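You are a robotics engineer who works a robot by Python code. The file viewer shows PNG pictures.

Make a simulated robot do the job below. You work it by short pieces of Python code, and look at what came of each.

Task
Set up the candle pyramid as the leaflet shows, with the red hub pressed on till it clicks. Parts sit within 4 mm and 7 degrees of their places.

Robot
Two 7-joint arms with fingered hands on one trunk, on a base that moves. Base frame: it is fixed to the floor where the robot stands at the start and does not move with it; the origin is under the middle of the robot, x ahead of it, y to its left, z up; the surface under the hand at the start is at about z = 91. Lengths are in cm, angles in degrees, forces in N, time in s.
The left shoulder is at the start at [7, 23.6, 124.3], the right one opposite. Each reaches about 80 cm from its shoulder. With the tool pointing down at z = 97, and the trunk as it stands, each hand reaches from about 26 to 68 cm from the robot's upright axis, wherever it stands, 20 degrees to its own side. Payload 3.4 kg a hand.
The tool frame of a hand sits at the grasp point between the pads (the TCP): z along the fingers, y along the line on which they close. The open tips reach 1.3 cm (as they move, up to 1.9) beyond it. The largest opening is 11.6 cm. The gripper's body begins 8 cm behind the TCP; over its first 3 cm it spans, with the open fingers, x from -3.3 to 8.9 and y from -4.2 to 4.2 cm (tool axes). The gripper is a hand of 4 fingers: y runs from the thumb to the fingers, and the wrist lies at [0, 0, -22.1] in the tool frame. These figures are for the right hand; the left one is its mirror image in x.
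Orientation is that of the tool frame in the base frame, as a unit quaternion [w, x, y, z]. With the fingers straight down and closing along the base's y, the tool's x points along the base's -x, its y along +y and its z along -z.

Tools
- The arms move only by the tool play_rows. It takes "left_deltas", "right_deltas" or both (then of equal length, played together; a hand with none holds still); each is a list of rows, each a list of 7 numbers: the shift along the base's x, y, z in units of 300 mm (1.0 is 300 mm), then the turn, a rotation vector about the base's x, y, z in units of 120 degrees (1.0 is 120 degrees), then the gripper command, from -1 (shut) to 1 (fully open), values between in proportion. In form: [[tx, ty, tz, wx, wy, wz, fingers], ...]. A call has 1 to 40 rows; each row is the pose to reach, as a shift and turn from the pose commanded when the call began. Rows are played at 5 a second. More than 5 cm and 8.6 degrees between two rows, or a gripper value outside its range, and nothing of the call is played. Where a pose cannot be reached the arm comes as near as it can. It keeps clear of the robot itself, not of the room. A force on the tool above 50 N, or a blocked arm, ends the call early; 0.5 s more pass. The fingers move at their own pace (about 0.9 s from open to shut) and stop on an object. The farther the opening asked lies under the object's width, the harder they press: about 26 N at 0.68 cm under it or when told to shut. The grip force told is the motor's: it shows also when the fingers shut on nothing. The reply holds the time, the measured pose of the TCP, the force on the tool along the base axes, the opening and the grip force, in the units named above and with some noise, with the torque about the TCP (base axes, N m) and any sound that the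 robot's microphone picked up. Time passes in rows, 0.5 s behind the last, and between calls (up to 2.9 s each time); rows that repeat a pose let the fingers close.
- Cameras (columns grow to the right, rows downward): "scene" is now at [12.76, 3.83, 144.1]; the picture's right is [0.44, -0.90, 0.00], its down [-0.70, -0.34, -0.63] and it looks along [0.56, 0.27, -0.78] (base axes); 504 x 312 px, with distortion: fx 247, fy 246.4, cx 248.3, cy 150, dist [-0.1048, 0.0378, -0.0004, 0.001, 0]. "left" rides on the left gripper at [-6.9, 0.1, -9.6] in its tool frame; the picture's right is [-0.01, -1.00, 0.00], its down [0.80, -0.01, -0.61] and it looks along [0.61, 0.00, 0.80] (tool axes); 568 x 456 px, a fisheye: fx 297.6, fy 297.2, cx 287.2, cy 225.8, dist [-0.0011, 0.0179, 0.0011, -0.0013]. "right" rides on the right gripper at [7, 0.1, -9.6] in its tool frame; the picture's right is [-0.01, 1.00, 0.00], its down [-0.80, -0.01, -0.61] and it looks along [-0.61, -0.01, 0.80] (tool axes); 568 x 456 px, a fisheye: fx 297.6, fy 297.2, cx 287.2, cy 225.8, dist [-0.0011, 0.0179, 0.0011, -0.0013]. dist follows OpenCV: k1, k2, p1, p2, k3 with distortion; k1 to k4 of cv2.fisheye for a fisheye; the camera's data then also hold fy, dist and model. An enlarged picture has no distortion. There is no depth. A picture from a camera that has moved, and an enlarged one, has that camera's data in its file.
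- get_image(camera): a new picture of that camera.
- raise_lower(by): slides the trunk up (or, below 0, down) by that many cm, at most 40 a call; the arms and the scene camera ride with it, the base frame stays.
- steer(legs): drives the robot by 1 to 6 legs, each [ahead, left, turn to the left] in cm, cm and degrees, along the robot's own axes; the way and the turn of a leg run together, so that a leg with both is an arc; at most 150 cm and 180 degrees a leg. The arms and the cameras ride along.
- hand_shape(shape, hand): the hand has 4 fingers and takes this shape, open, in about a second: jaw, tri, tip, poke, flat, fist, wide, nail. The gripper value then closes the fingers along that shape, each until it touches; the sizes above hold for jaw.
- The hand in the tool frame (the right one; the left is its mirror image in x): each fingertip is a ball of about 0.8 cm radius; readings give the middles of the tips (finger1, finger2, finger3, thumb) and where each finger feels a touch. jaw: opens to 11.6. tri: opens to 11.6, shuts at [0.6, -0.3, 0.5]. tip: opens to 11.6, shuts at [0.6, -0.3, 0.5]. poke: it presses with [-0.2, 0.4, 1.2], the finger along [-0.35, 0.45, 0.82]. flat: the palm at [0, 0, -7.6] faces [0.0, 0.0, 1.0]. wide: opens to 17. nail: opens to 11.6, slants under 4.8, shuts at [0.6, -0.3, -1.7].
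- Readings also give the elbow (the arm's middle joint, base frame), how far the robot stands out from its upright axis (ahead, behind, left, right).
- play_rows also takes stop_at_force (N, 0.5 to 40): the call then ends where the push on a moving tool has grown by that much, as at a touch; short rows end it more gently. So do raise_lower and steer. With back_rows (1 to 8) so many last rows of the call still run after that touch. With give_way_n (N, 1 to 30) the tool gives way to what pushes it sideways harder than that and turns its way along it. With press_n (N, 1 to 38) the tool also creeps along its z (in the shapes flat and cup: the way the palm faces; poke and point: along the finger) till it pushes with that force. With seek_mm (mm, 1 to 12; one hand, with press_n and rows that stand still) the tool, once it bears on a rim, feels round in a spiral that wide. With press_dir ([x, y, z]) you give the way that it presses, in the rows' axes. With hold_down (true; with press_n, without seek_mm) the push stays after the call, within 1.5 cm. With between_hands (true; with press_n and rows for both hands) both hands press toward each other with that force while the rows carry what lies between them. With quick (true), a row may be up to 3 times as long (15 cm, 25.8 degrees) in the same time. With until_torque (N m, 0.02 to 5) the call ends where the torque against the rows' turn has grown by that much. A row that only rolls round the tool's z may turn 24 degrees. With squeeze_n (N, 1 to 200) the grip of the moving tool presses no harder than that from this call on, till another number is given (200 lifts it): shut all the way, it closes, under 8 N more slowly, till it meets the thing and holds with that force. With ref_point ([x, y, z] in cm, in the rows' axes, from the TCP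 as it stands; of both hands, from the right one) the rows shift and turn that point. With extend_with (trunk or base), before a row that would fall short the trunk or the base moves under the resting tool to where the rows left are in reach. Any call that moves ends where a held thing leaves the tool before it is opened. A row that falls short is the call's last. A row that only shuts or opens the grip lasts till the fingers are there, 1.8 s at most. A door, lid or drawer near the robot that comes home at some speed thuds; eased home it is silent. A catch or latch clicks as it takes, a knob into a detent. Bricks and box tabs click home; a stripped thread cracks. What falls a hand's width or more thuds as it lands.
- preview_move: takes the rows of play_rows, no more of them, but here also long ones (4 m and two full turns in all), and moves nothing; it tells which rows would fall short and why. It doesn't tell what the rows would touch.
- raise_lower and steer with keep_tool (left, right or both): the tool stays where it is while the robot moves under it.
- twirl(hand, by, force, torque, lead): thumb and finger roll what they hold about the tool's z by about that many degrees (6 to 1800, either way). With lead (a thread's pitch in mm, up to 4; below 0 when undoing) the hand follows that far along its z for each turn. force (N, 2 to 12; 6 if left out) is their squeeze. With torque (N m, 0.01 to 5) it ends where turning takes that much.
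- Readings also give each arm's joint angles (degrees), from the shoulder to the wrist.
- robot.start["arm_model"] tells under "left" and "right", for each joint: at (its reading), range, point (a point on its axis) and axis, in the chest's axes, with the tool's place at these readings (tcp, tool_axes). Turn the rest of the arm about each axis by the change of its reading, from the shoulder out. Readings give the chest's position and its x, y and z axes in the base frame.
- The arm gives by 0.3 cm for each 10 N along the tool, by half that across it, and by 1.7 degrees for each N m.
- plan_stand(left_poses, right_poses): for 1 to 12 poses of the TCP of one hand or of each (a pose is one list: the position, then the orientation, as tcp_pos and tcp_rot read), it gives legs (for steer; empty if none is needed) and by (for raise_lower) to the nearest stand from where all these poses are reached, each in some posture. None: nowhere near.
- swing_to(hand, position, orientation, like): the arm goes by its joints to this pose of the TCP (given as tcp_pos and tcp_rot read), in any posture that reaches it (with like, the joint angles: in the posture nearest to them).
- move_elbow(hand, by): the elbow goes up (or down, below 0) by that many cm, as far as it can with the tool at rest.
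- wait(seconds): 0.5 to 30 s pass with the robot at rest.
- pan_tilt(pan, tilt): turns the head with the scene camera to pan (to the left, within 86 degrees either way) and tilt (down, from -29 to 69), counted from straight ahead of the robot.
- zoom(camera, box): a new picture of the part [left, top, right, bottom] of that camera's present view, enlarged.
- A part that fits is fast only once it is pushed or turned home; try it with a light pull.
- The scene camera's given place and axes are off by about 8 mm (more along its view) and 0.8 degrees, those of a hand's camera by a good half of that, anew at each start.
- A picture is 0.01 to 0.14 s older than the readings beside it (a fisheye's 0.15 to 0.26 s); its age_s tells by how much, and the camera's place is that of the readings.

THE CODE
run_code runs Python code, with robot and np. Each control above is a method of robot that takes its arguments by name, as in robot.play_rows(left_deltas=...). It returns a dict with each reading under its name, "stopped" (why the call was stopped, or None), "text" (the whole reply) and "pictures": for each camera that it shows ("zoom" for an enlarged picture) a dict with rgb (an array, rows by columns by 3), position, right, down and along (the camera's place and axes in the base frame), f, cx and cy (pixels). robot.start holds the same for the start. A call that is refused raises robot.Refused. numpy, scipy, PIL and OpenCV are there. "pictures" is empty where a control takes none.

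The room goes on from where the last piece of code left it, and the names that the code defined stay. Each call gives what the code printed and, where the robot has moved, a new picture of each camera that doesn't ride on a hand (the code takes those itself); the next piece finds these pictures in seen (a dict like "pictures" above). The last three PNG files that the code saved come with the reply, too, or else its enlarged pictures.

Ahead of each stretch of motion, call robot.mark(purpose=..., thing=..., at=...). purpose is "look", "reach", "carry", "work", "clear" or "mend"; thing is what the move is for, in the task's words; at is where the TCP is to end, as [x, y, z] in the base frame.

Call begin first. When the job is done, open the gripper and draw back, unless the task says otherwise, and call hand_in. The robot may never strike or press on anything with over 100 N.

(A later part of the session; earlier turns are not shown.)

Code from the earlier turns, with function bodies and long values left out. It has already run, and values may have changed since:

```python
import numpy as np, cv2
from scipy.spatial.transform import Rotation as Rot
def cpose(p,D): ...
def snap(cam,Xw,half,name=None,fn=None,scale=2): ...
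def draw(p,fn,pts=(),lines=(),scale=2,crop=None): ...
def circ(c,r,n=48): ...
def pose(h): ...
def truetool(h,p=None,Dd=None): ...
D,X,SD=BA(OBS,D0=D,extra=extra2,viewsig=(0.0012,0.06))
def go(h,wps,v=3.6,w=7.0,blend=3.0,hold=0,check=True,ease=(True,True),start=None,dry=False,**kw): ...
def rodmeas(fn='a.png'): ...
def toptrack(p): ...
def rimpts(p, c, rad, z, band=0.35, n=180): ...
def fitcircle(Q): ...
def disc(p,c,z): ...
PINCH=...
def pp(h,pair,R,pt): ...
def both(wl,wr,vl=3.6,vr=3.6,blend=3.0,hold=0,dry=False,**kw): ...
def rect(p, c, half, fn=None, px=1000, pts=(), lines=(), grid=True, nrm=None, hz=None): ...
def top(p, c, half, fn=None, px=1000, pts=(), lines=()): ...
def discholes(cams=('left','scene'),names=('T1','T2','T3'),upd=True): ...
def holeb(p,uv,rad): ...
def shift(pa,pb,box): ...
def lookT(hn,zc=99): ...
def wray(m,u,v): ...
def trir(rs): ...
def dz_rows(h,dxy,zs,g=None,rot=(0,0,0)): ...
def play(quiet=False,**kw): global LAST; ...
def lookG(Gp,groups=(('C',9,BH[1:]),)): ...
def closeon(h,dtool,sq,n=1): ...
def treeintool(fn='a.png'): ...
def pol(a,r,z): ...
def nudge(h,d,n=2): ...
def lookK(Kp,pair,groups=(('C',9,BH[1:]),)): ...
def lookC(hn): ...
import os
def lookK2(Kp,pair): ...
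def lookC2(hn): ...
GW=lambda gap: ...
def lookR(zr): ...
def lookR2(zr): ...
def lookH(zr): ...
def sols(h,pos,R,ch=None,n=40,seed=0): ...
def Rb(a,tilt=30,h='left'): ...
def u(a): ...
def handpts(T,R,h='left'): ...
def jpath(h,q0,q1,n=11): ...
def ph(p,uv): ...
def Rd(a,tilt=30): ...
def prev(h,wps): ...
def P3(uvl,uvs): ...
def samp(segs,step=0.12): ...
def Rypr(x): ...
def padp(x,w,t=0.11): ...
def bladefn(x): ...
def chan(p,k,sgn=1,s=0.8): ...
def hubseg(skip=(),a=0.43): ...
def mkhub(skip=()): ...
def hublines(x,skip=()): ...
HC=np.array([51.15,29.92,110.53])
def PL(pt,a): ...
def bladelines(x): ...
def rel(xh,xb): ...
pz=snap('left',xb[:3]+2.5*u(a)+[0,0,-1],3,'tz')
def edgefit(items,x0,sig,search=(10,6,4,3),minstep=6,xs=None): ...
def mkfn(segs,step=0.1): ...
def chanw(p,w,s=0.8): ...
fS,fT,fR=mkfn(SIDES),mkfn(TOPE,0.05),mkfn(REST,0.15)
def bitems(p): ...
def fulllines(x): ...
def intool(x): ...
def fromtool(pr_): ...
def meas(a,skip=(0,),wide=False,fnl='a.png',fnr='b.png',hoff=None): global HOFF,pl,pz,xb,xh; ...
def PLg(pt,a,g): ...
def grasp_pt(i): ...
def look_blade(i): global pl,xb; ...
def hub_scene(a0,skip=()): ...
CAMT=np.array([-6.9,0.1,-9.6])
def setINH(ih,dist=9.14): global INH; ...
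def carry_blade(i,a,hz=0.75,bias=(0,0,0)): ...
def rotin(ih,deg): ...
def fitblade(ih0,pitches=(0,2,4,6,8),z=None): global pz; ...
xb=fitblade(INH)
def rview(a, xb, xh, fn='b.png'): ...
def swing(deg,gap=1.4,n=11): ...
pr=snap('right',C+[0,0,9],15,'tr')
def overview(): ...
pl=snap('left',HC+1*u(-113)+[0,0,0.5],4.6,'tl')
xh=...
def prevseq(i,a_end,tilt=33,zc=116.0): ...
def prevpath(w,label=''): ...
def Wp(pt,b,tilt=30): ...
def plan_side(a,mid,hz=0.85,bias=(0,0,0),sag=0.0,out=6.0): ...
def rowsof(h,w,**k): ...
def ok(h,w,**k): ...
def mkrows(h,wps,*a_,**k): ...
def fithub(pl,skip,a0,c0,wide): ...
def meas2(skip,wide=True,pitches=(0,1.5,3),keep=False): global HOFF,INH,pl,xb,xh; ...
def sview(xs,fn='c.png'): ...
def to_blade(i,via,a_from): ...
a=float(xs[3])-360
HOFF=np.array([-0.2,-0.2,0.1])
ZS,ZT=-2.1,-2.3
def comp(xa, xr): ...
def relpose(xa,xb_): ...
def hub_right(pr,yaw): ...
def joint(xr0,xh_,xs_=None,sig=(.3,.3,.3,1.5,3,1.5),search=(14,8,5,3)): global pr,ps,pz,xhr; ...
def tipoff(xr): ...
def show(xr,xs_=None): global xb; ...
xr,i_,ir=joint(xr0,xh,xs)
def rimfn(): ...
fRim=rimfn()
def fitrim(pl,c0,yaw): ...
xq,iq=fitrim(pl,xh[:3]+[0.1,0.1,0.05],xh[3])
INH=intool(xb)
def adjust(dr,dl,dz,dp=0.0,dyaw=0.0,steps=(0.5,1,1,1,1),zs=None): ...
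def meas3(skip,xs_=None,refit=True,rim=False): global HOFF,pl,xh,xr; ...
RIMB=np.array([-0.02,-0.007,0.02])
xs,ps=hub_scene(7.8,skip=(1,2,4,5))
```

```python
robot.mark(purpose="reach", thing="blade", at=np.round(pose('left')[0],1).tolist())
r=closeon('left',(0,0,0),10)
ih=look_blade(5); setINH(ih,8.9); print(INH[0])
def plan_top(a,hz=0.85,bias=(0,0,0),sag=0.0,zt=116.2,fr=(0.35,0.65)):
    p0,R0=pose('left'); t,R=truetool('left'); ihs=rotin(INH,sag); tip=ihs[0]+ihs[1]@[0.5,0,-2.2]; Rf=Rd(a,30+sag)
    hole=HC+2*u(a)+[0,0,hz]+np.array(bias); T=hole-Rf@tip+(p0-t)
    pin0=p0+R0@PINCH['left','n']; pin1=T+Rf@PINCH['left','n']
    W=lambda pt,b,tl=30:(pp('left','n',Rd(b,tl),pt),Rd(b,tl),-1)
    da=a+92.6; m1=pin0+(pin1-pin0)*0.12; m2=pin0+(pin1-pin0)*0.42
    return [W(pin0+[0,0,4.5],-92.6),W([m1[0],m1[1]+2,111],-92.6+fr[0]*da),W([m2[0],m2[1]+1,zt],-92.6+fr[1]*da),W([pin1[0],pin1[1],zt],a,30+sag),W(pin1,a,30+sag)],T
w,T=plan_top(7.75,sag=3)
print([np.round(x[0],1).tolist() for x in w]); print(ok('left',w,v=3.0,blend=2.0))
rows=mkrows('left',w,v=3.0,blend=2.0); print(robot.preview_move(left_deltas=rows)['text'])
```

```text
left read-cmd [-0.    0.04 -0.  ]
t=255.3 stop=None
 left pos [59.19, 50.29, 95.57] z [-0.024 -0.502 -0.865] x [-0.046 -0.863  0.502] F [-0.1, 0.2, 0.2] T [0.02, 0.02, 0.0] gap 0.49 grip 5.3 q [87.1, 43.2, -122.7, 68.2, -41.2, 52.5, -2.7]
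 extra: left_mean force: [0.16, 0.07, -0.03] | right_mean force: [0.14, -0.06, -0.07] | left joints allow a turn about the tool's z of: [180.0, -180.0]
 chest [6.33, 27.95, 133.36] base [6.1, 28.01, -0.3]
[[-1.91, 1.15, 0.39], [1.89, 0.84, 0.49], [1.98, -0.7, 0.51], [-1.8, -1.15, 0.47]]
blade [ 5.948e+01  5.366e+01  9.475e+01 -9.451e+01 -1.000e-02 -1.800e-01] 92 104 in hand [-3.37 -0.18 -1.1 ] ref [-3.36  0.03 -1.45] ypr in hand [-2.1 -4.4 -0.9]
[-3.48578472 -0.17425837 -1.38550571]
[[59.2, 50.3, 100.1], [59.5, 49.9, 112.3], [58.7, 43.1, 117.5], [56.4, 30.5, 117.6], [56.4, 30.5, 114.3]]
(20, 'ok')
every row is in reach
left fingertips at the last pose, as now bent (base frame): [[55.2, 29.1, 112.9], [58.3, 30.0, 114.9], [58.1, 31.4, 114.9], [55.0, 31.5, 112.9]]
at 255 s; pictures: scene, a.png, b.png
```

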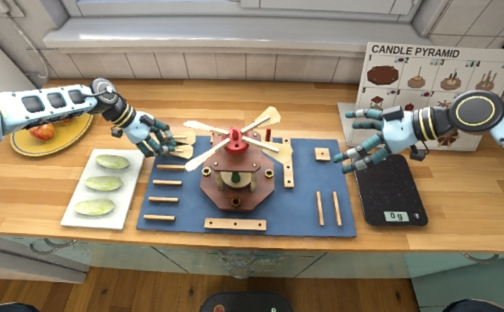

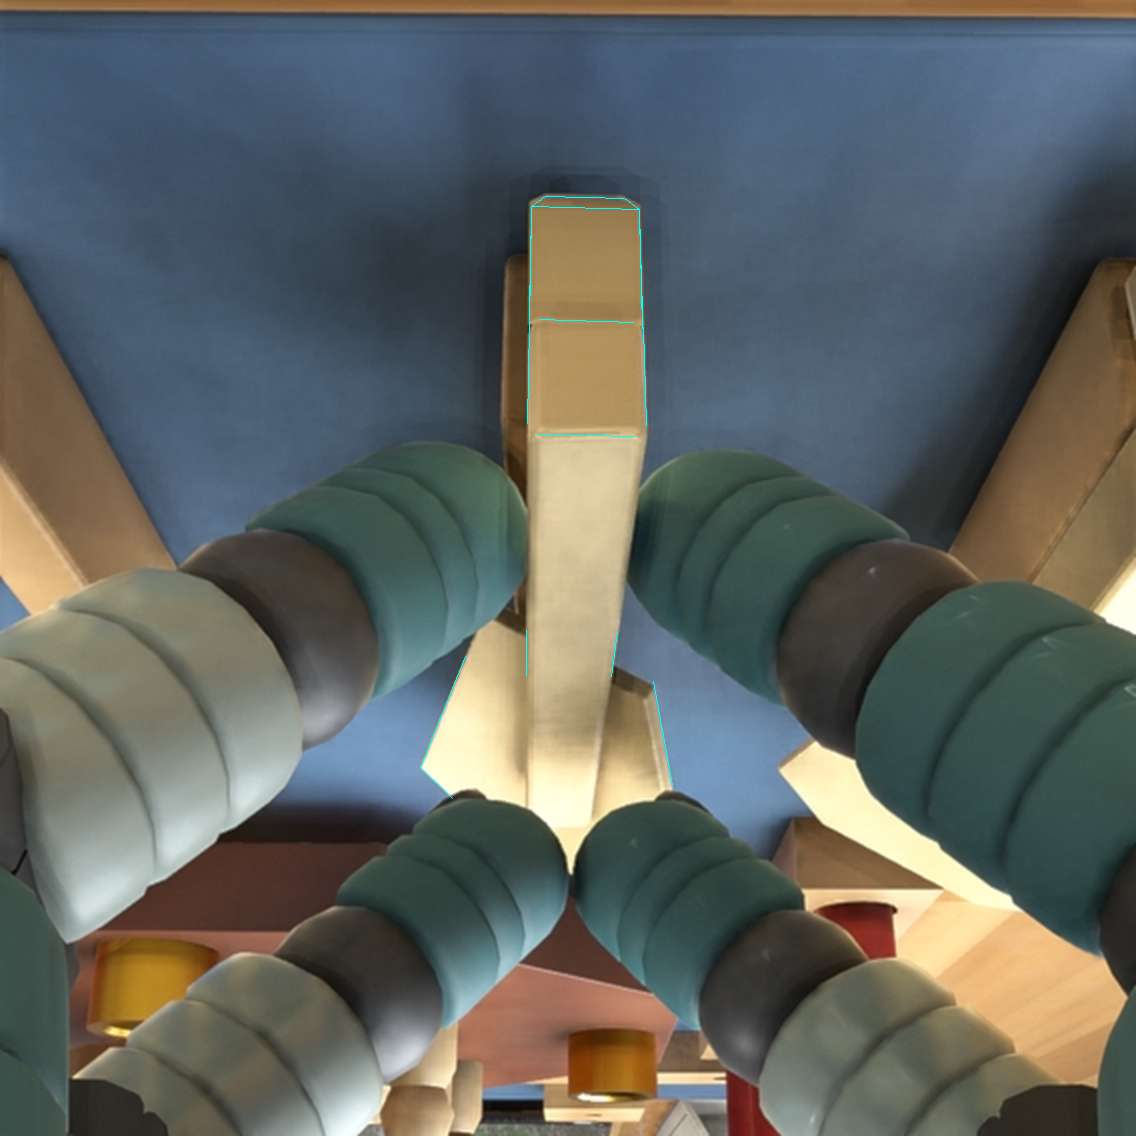

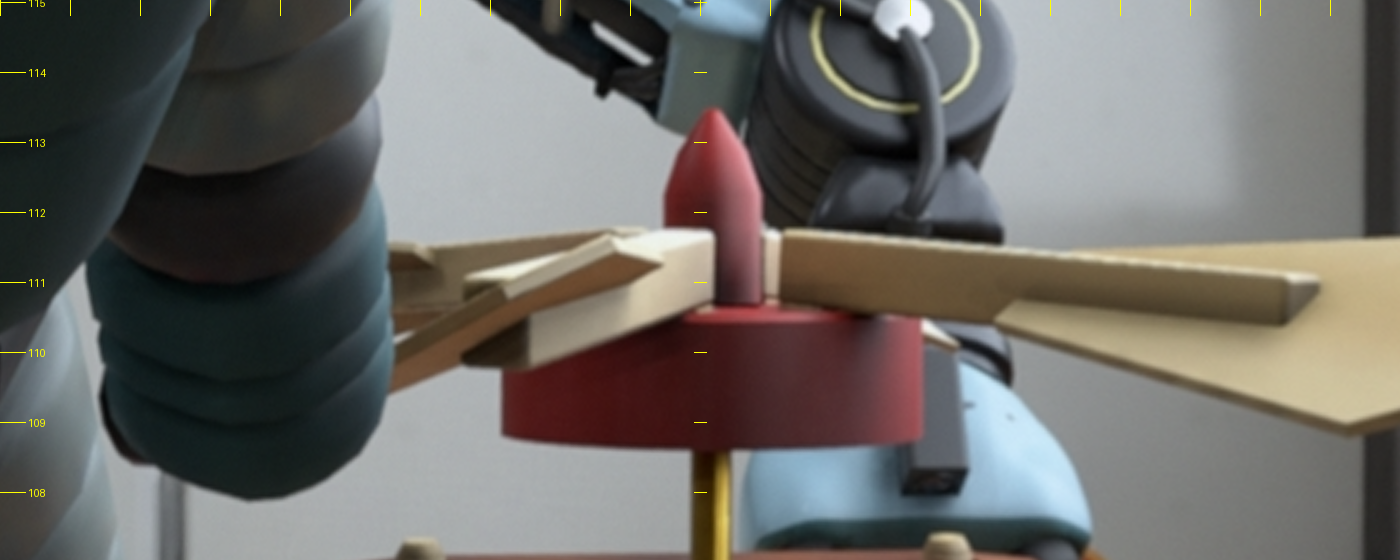

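```python
a=7.75
robot.mark(purpose="carry", thing="blade", at=(T-[0,0,2.05]).round(1).tolist())
r=go('left',w,v=3.0,w=7.5,blend=2.0,hold=3)
SK=(1,2,4,5)
xb0=rotin(INH,3); INH0=INH; INH=xb0
pl=snap('left',(fromtool(INH)[:3]+HC)/2+[0,0,-0.6],4.6,'tl')
xh,i1=fithub(pl,SK,a,HC,True); HOFF=xh[:3]-HC; print(xh.round(2),i1['inl'],i1['n'])
xq,iq=fitrim(pl,HC+HOFF,a); print('rim',xq.round(2),iq['inl'],iq['n'])
xr0=relpose(xh,fromtool(INH)); print('as held',tipoff(xr0).round(2),xr0[3:].round(1))
xr,i_,ir=joint(xr0,xh,xs); print(i_['inl'],i_['n'],ir['inl'],ir['n']); show(xr,xs)
draw(pl,'c.png',lines=hublines(xh)+bladelines(xb)+fulllines(xb))
```

```text
left read-cmd [ 0.07 -0.04 -0.04]
t=260.2 stop=None
 left pos [56.47, 30.48, 114.27] z [ 0.537  0.072 -0.84 ] x [0.833 0.112 0.542] F [-0.4, 0.9, -0.1] T [0.01, 0.0, 0.01] gap 0.27 grip 9.9 q [70.9, 19.1, -72.0, 108.2, -138.3, 104.5, 172.7]
 extra: left_mean force: [-0.09, 0.01, -0.68] | left_touch: [[-1.92, 0.41, 0.44], -, -, [-1.72, -0.38, 0.37]] | right_mean force: [-0.04, 0.06, 0.09] | left joints allow a turn about the tool's z of: [360.0, -20.0]
 chest [6.37, 27.81, 133.15] base [6.1, 28.01, -0.3]
[ 5.0350e+01  3.0160e+01  1.1126e+02  9.1700e+00 -1.0000e-01  3.0000e-02] 17 21
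rim [ 5.0320e+01  3.0200e+01  1.1094e+02  7.7500e+00  1.0000e-01 -1.0000e-02] 47 63
as held [ 0.8  -0.39  0.09] [-2.9  0.5 -0.2]
67 92 75 82
tip (radial,left,up) [ 1.445 -0.368 -0.235] ypr [-3.6  2.  -1.9] in hand [-2.96 -0.28 -0.82]
at 260 s; pictures: scene, a.png, b.png, c.png
```

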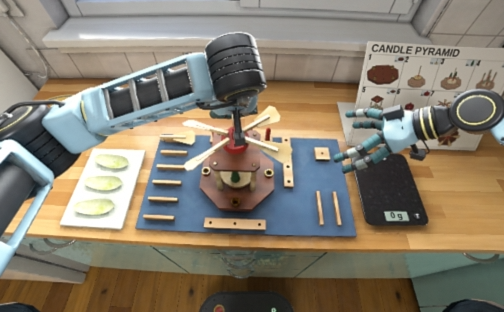

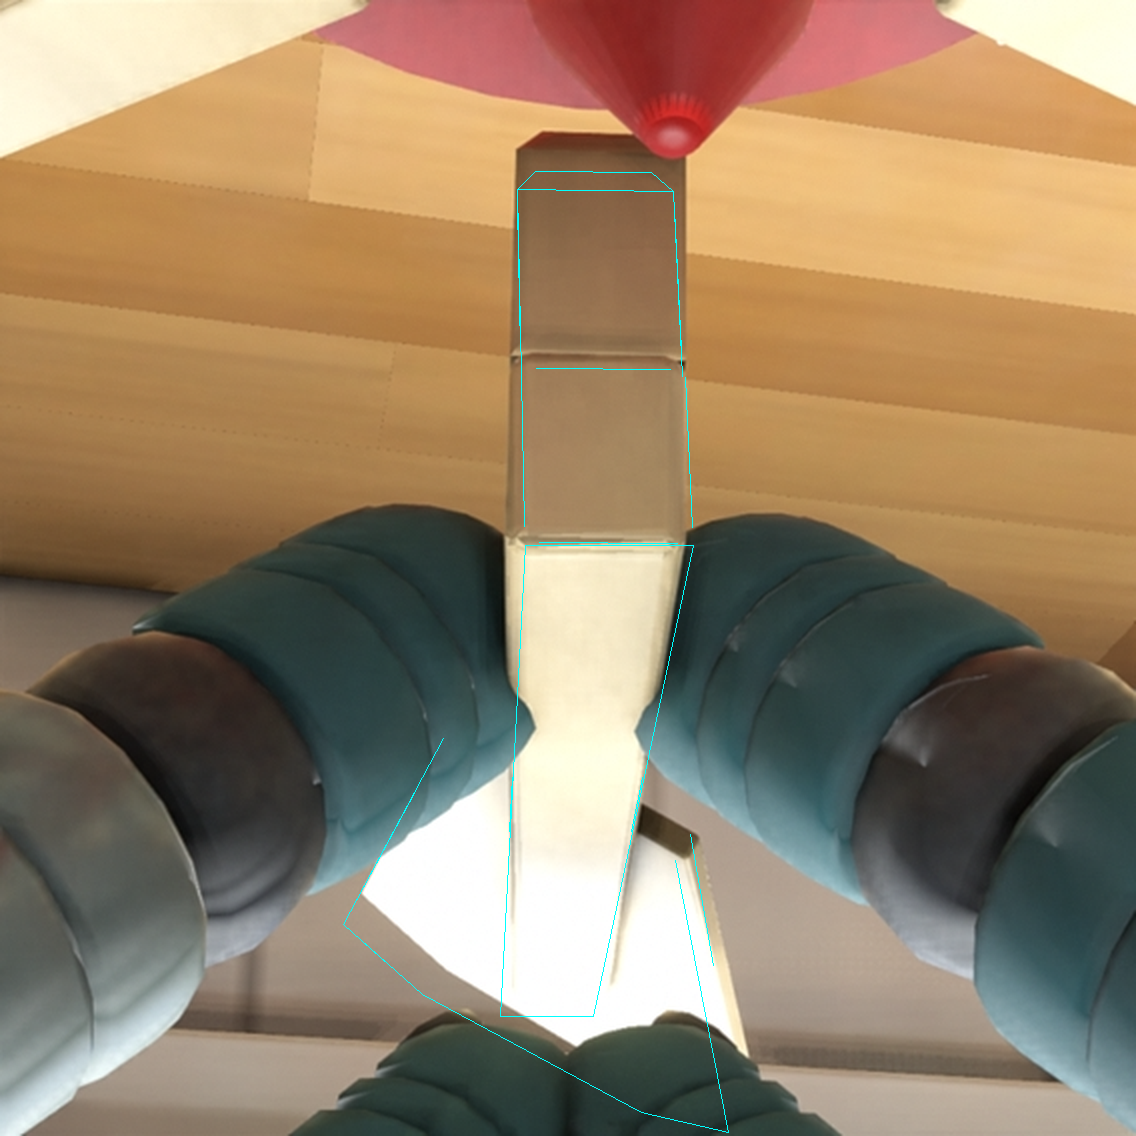

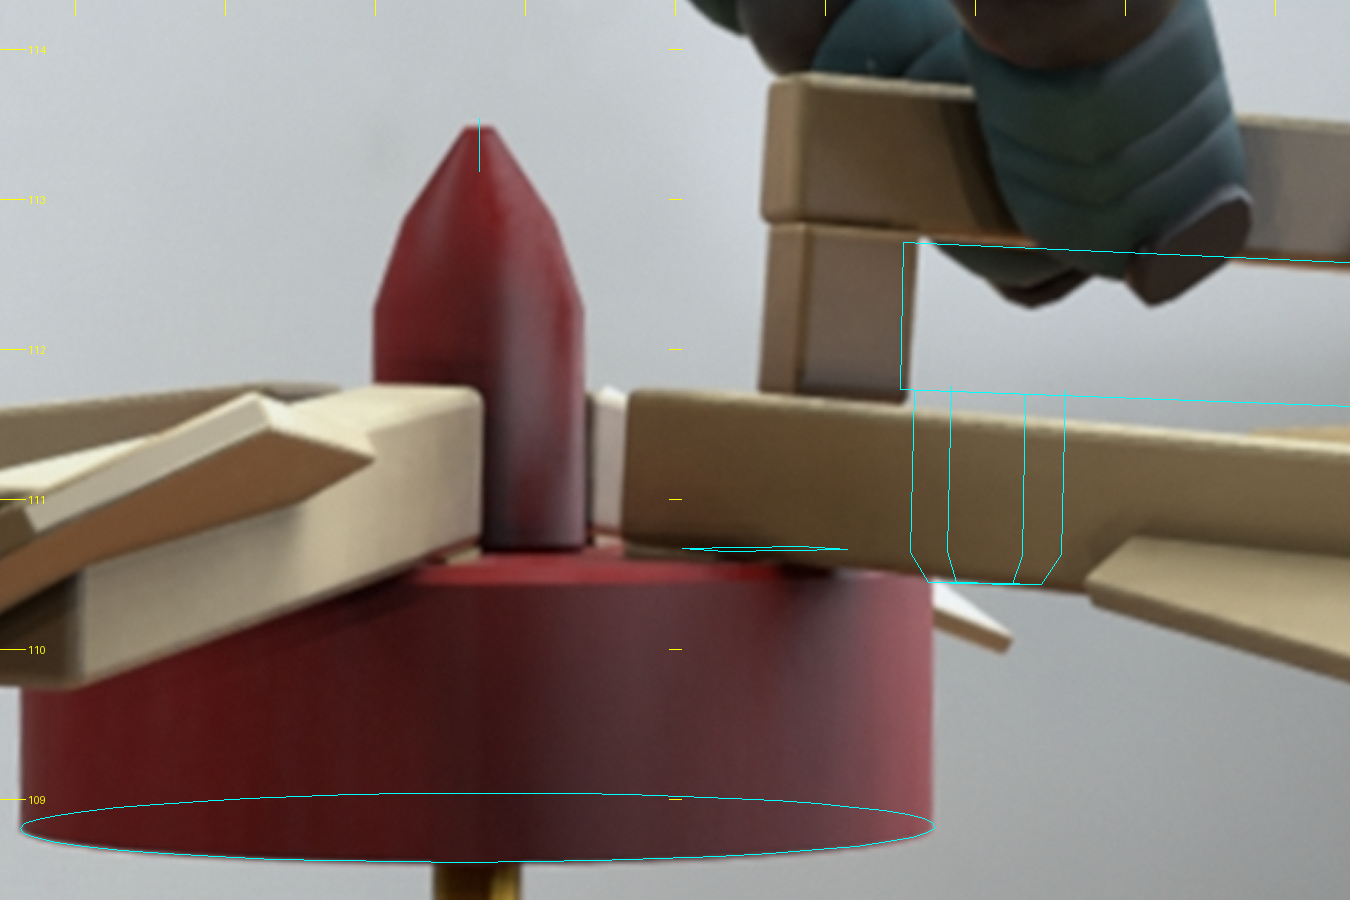

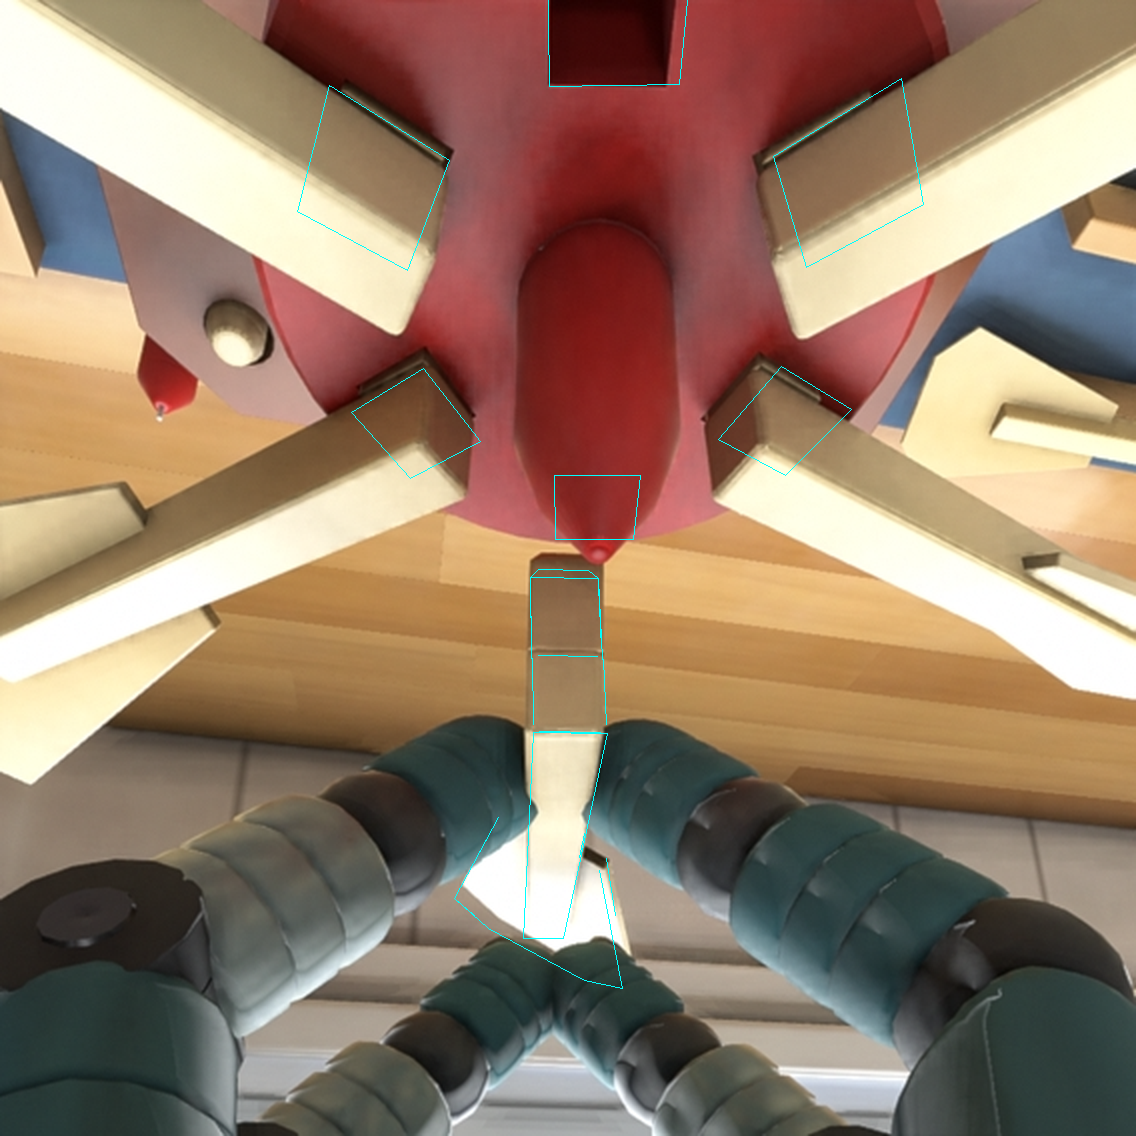

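```python
print(ZS,ZT,RIMB,CAMT)
pl=snap('left',HC+HOFF+[0.3,0,-0.3],5.5,'tl')
xq,iq=fitrim(pl,HC+[-0.5,0.1,0.1],a); print(xq.round(2),iq['inl'],iq['n'])
draw(pl,'a.png',lines=hublines(xq)+[circ(xq[:3],3.0)])
```

```text
-2.1 -2.3 [-0.02  -0.007  0.02 ] [-6.9  0.1 -9.6]
[5.0640e+01 3.0140e+01 1.1062e+02 7.7500e+00 1.0000e-01 0.0000e+00] 75 76
at 260 s; pictures: a.png
```

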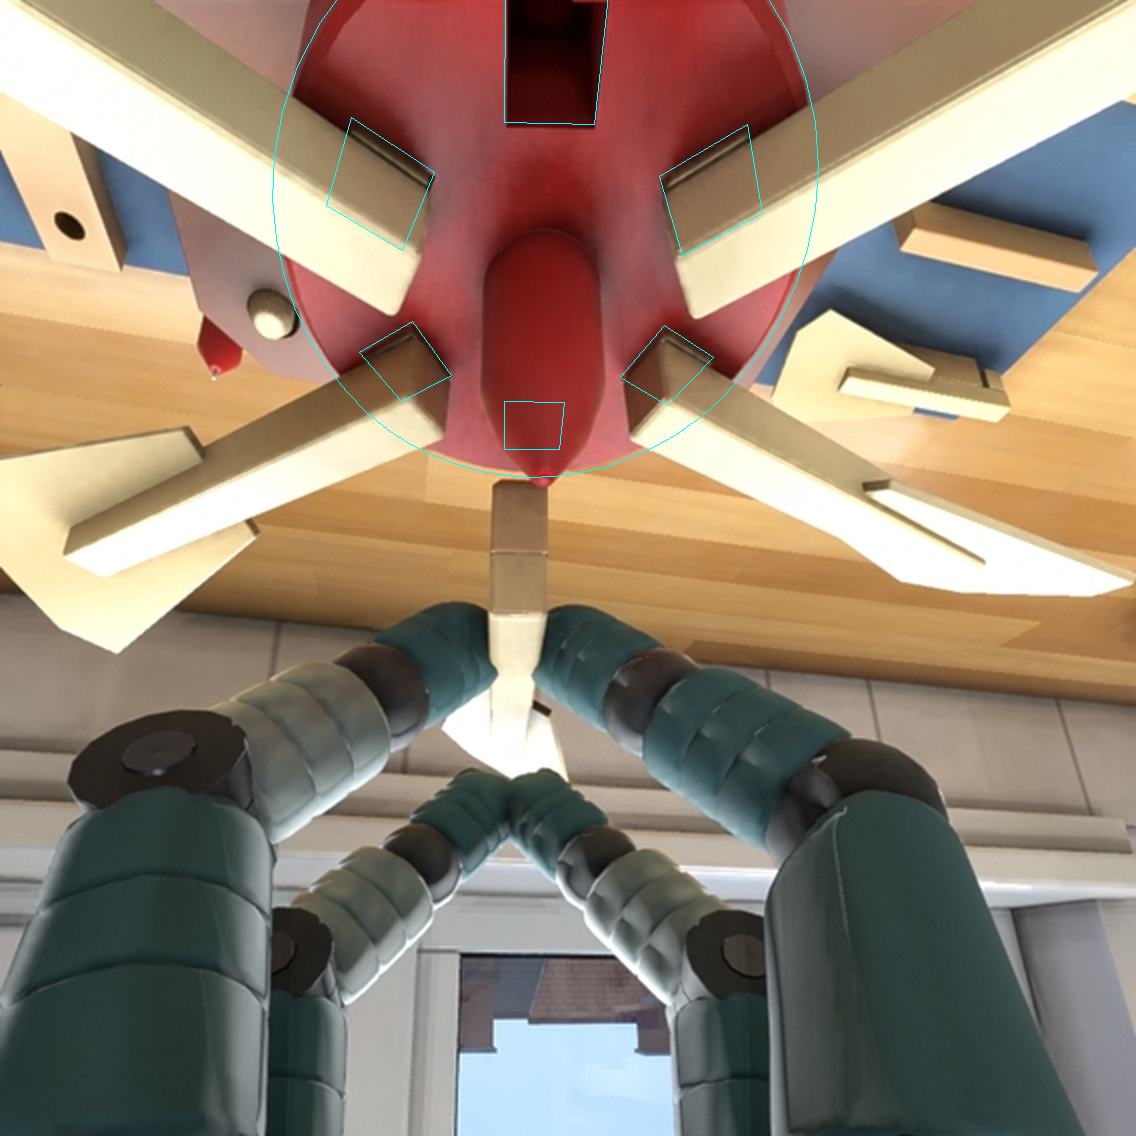

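```python
def hubfit2(pl,c0,yaw,skip):
    it=[(pl,chanw(pl,(1,-1,0)),lambda x:fRim(np.r_[x[:3]+Rypr(x)@RIMB,x[3:]]))]
    if len(skip)<5: it.append((pl,chan(pl,0,-1),mkhub(tuple(skip)+(0,))))
    return edgefit(it,[*c0,yaw,0.1,0],[.3,.3,.3,1.0 if len(skip)<5 else .01,.05,.05],search=(14,8,4,2))
def joint2(xr0,xh_,sig=(.3,.3,.3,1.5,3,1.5),search=(14,8,5,3),zlo=-1.85,xs_=None):
    global pr,xhr,pz,ps
    xb0=comp(xh_,xr0); pz=snap('left',xb0[:3]+Rypr(xb0)@[2.5,0,-1],3,'tz')
    pr=snap('right',HC+1.5*u(a)+[0,0,1.0],5,'tr'); xhr,ir=hub_right(pr,xh_[3])
    cam=cpose(pr,D)[1]; xq=comp(xhr,xr0); vb=Rypr(xq).T@(xq[:3]-cam); vb[2]=0; vb/=np.linalg.norm(vb); fb=np.array([-vb[1],vb[0],0])
    cs=[np.array([x,y,0.]) for x in (.1,.9) for y in (-.4,.4)]; cs.sort(key=lambda c:c@fb); Z=np.array([0,0,1.]); ny=-0.4*np.sign(vb[1])
    RS=[(cs[0]-1.1*Z,cs[0]+zlo*Z,fb),(cs[-1]-1.2*Z,cs[-1]+zlo*Z,-fb)]
    RS2=[((3.6,ny,0),(6.0,ny,0),-Z),((3.6,-ny,-1),(5.0,-ny,-1),Z)]
    def wrap(f_,xa): return lambda x:f_(comp(xa,x))
    items=[(pz,chanw(pz,(0,1,0)),wrap(fT,xh_)),(pz,chanw(pz,(0,1,0)),wrap(fR,xh_)),(pz,chanw(pz,(0,1,0)),wrap(fS,xh_)),(pz,chanw(pz,(1,0,-1)),wrap(fS,xh_)),(pr,chanw(pr,(0,0,-1)),wrap(mkfn(RS,0.03),xhr)),(pr,chanw(pr,(1,0,-1)),wrap(mkfn(RS2,0.1),xhr))]
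    x_,i_=edgefit(items,xr0,sig,search=search)
    return x_,i_,ir
xh,i1=hubfit2(pl,xq[:3],a,SK); print(xh.round(2),i1); HOFF=xh[:3]-HC
xr0=relpose(xh,fromtool(INH)); print('as held',tipoff(xr0).round(2),xr0[3:].round(1))
xr,i_,ir=joint2(xr0,xh); print(i_,ir['inl'],ir['n']); show(xr)
```

```text
[ 50.68  30.15 110.59   7.71   0.12   0.  ] {'n': 97, 'inl': 97, 'med': 0.23, 'sd': [0.009, 0.005, 0.01, 0.199, 0.049, 0.05]}
as held [ 0.49 -0.26  0.78] [-1.4  0.3 -0.2]
{'n': 139, 'inl': 109, 'med': 0.34, 'sd': [0.004, 0.005, 0.005, 0.051, 0.062, 0.244]} 77 82
tip (radial,left,up) [ 0.398 -0.131  0.84 ] ypr [-1.   3.8  2.1] in hand [-3.3  -0.21 -1.51]
at 260 s; pictures: a.png, b.png
```

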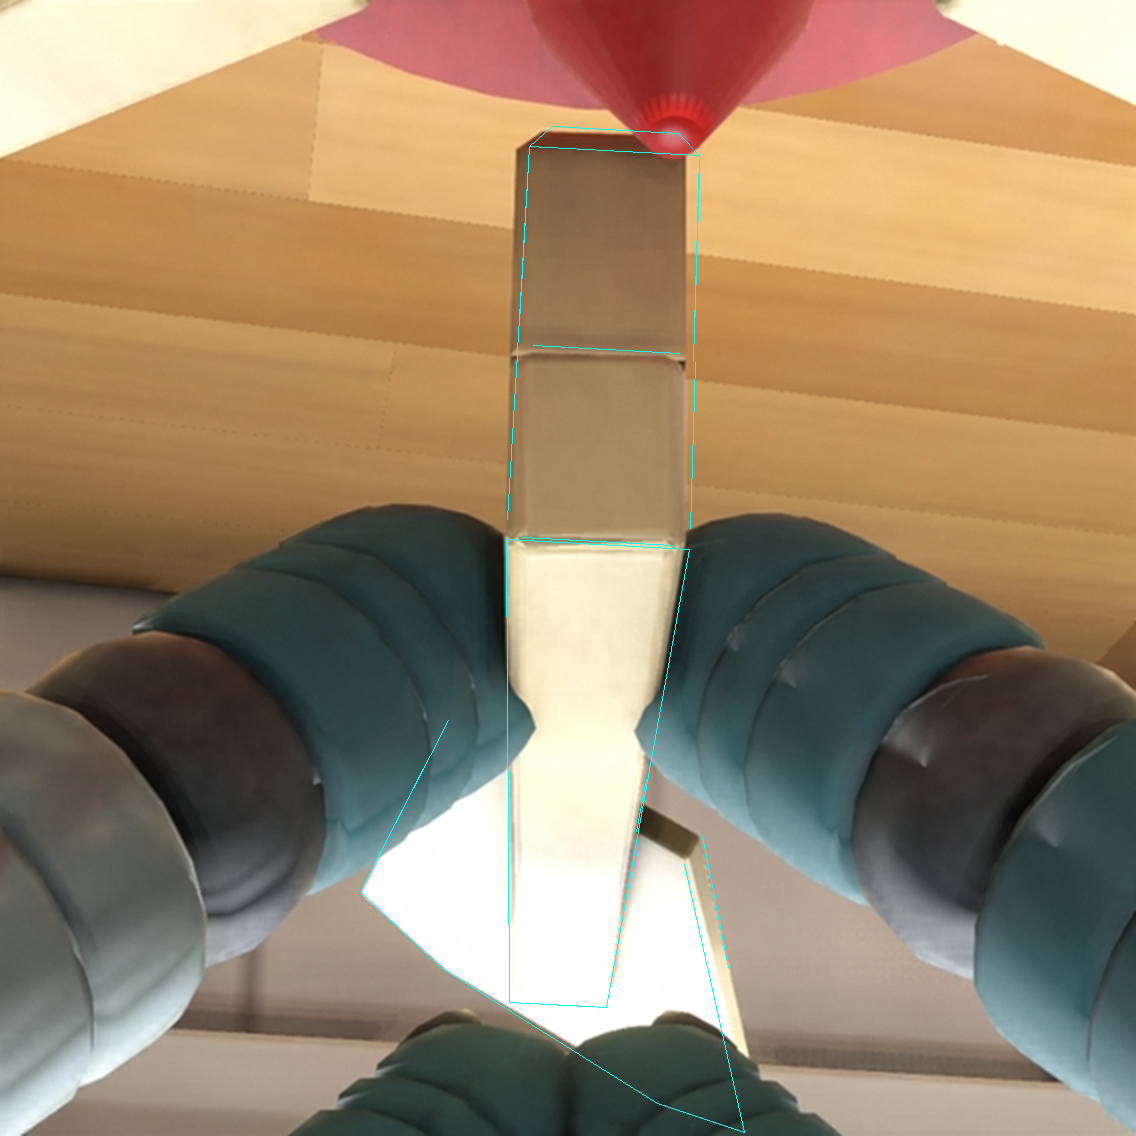

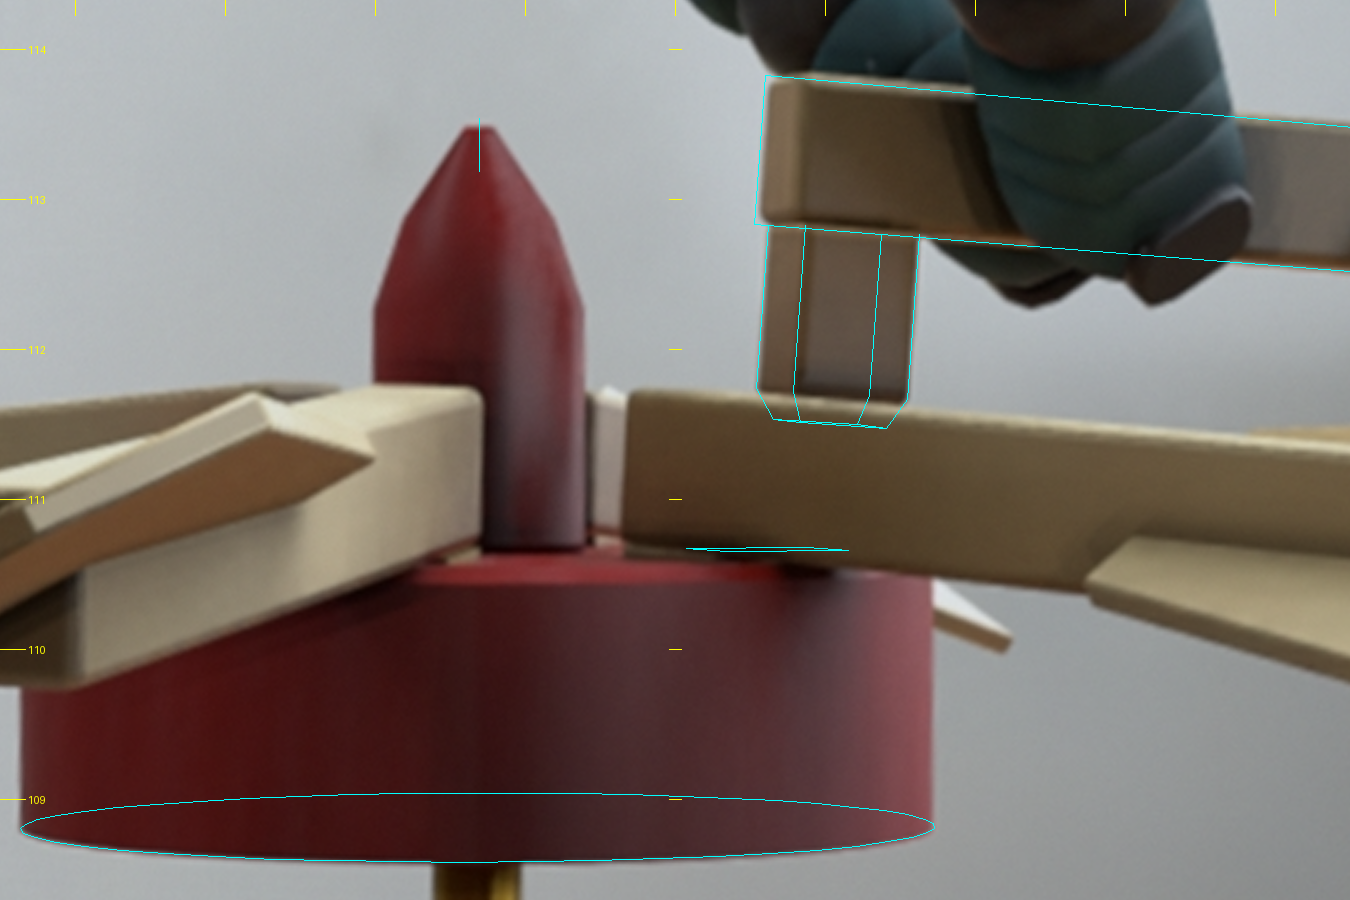

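```python
TS=[((.1,.4,-1.1),(.1,.4,-2.05),(0,-1,0)),((.1,-.4,-1.1),(.1,-.4,-1.9),(0,1,0))]
fTang=mkfn(TS,0.04)
def joint2(xr0,xh_,sig=(.3,.3,.3,1.5,3,.4),search=(14,8,5,3),zlo=-1.85,tw=(-1,-1,0),side=True):
    global pr,xhr,pz,ps
    xb0=comp(xh_,xr0); pz=snap('left',xb0[:3]+Rypr(xb0)@[2.5,0,-1],3,'tz')
    pr=snap('right',HC+1.5*u(a)+[0,0,1.0],5,'tr'); xhr,ir=hub_right(pr,xh_[3])
    cam=cpose(pr,D)[1]; xq=comp(xhr,xr0); vb=Rypr(xq).T@(xq[:3]-cam); vb[2]=0; vb/=np.linalg.norm(vb); fb=np.array([-vb[1],vb[0],0])
    cs=[np.array([x,y,0.]) for x in (.1,.9) for y in (-.4,.4)]; cs.sort(key=lambda c:c@fb); Z=np.array([0,0,1.]); ny=-0.4*np.sign(vb[1])
    RS=[(cs[0]-1.1*Z,cs[0]+zlo*Z,fb),(cs[-1]-1.1*Z,cs[-1]+zlo*Z,-fb)]
    RS2=[((3.6,ny,0),(6.0,ny,0),-Z),((3.6,-ny,-1),(5.0,-ny,-1),Z)]
    def wrap(f_,xa): return lambda x:f_(comp(xa,x))
    items=[(pz,chanw(pz,(0,1,0)),wrap(fR,xh_)),(pz,chanw(pz,(0,1,0)),wrap(fS,xh_)),(pz,chanw(pz,(1,0,-1)),wrap(fS,xh_)),(pz,chanw(pz,tw),wrap(fTang,xh_)),(pr,chanw(pr,(0,0,-1)),wrap(mkfn(RS,0.03),xhr))]
    if side: items.append((pr,chanw(pr,(1,0,-1)),wrap(mkfn(RS2,0.1),xhr)))
    x_,i_=edgefit(items,xr0,sig,search=search)
    return x_,i_,ir
x0=xr.copy(); x0[5]=-0.2
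xr,i_,ir=joint2(x0,xh); print(i_,ir['inl'],ir['n']); show(xr)
```

```text
{'n': 152, 'inl': 143, 'med': 0.29, 'sd': [0.011, 0.007, 0.027, 0.082, 0.356, 0.232]} 77 82
tip (radial,left,up) [ 0.395 -0.203  0.747] ypr [-1.   2.4  0.4] in hand [-3.4  -0.2  -1.46]
at 260 s; pictures: a.png, b.png
```

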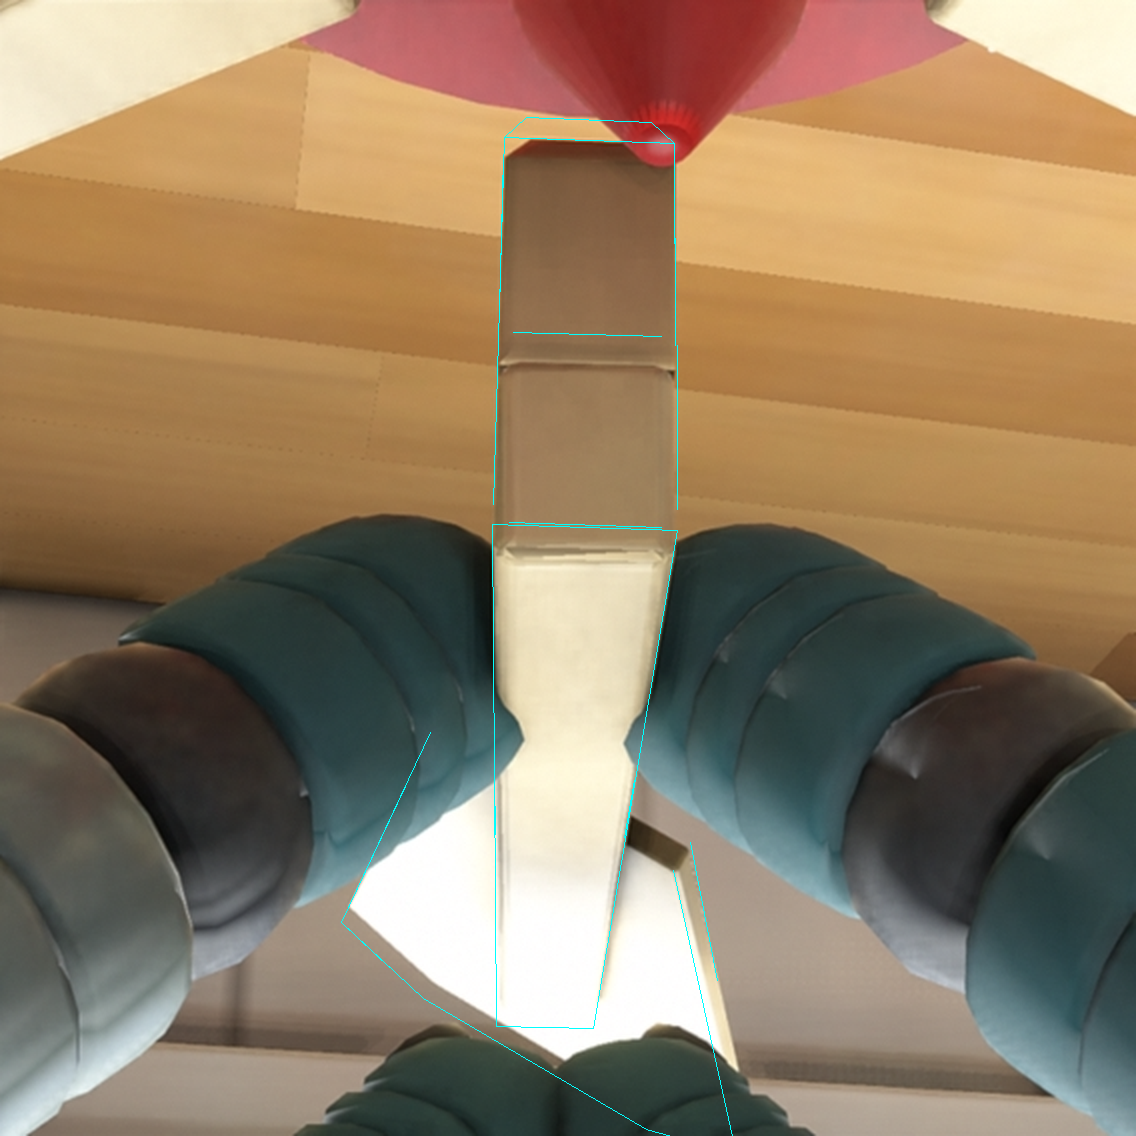

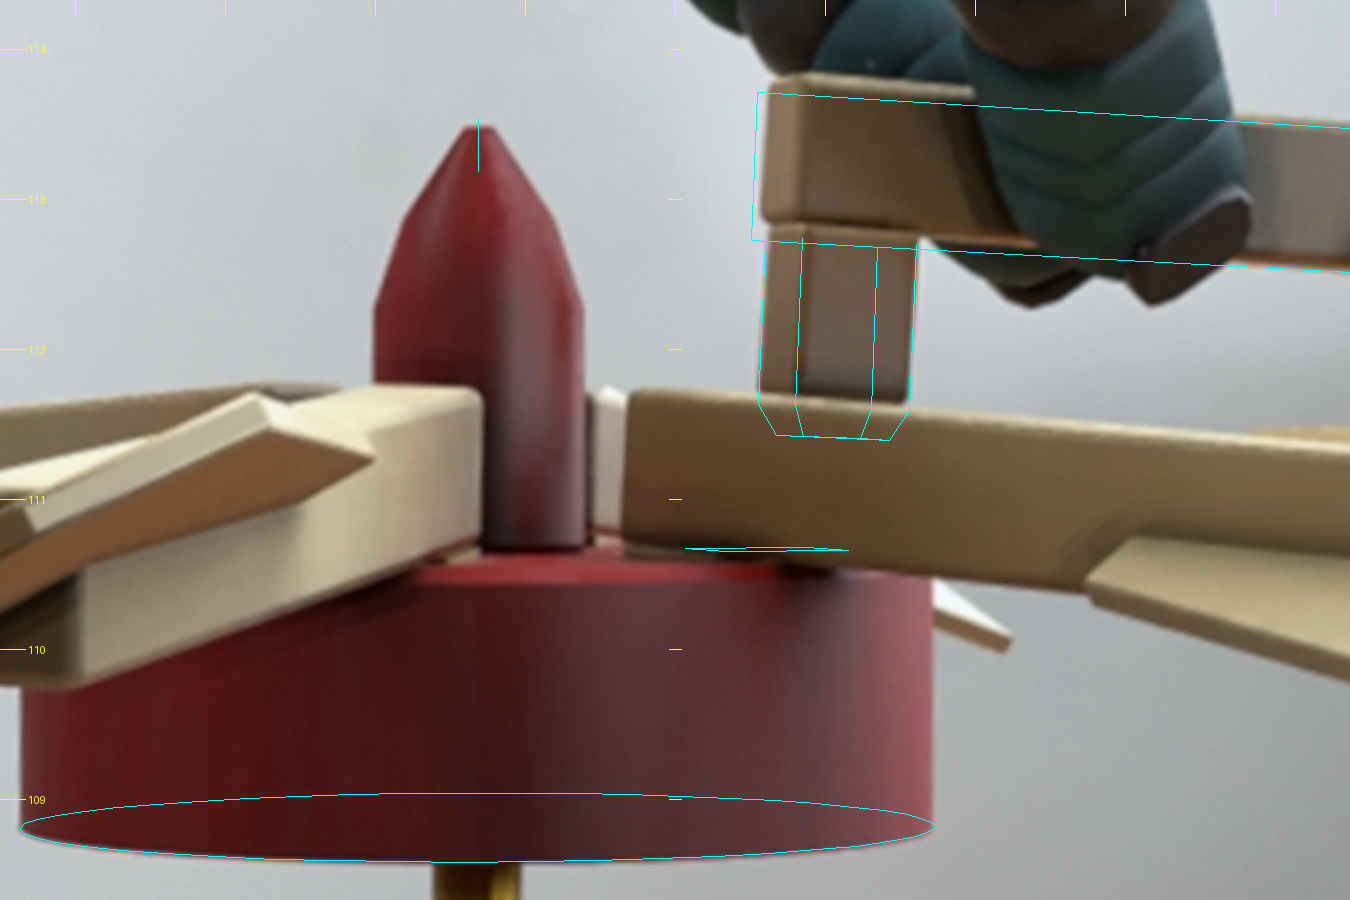

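```python
def settip(tp,ypr):
    x_=np.array([0,0,0,*ypr],float); x_[:3]=np.array(tp)-tipoff(x_); return x_
xr=settip([0.40,-0.20,0.84],[-1.0,3.7,0.3]); xb=comp(xh,xr); INH=intool(xb)
r=adjust(-0.40,0.20,-0.52,dp=-2.7,dyaw=1.0)
def meas4(skip,zlo=-1.5,tw=(0,1,0),side=True,refit=True):
    global xh,pl,HOFF,xr
    pl=snap('left',HC+HOFF+0.3*u(a)+[0,0,-0.3],5.5,'tl')
    xh,i1=hubfit2(pl,HC+HOFF,a,skip); HOFF=xh[:3]-HC
    xr0=relpose(xh,fromtool(INH)); print('hub',xh.round(2).tolist(),i1['inl'],i1['n'],'| as held: tip',tipoff(xr0).round(3),xr0[3:].round(1))
    xr,i_,ir=joint2(xr0,xh,sig=(.04,.04,.02,.5,.7,.2) if refit else (1e-3,)*6,search=(6,4,3),zlo=zlo,tw=tw,side=side); print(i_['inl'],i_['n']); show(xr)
    draw(pl,'c.png',lines=hublines(xh)+bladelines(xb)+fulllines(xb)+[circ(xh[:3],3.0)])
meas4(SK)
```

```text
left read-cmd [-0.04 -0.03  0.01]
t=261.5 stop=None
 left pos [55.8, 30.68, 113.95] z [ 0.575  0.09  -0.813] x [0.802 0.13  0.582] F [-0.4, 0.0, -0.5] T [-0.02, -0.03, 0.0] gap 0.27 grip 9.7 q [66.2, 18.4, -70.1, 111.0, -145.3, 107.4, 172.9]
 extra: left_mean force: [0.17, 0.64, 0.49] | left_touch: [[-1.9, 0.41, 0.38], -, -, [-1.84, -0.47, 0.44]] | right_mean force: [0.02, 0.11, 0.03] | left joints allow a turn about the tool's z of: [360.0, -10.0]
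 chest [6.37, 27.79, 133.15] base [6.1, 28.01, -0.3]
hub [50.66, 29.98, 110.55, 7.74, 0.1, -0.0] 85 86 | as held: tip [-0.008  0.025  0.368] [ 0.4  0.9 -0. ]
80 108
tip (radial,left,up) [0.011 0.05  0.352] ypr [0.2 0.5 0. ] in hand [-3.3  -0.24 -1.49]
at 261 s; pictures: scene, a.png, b.png, c.png
```

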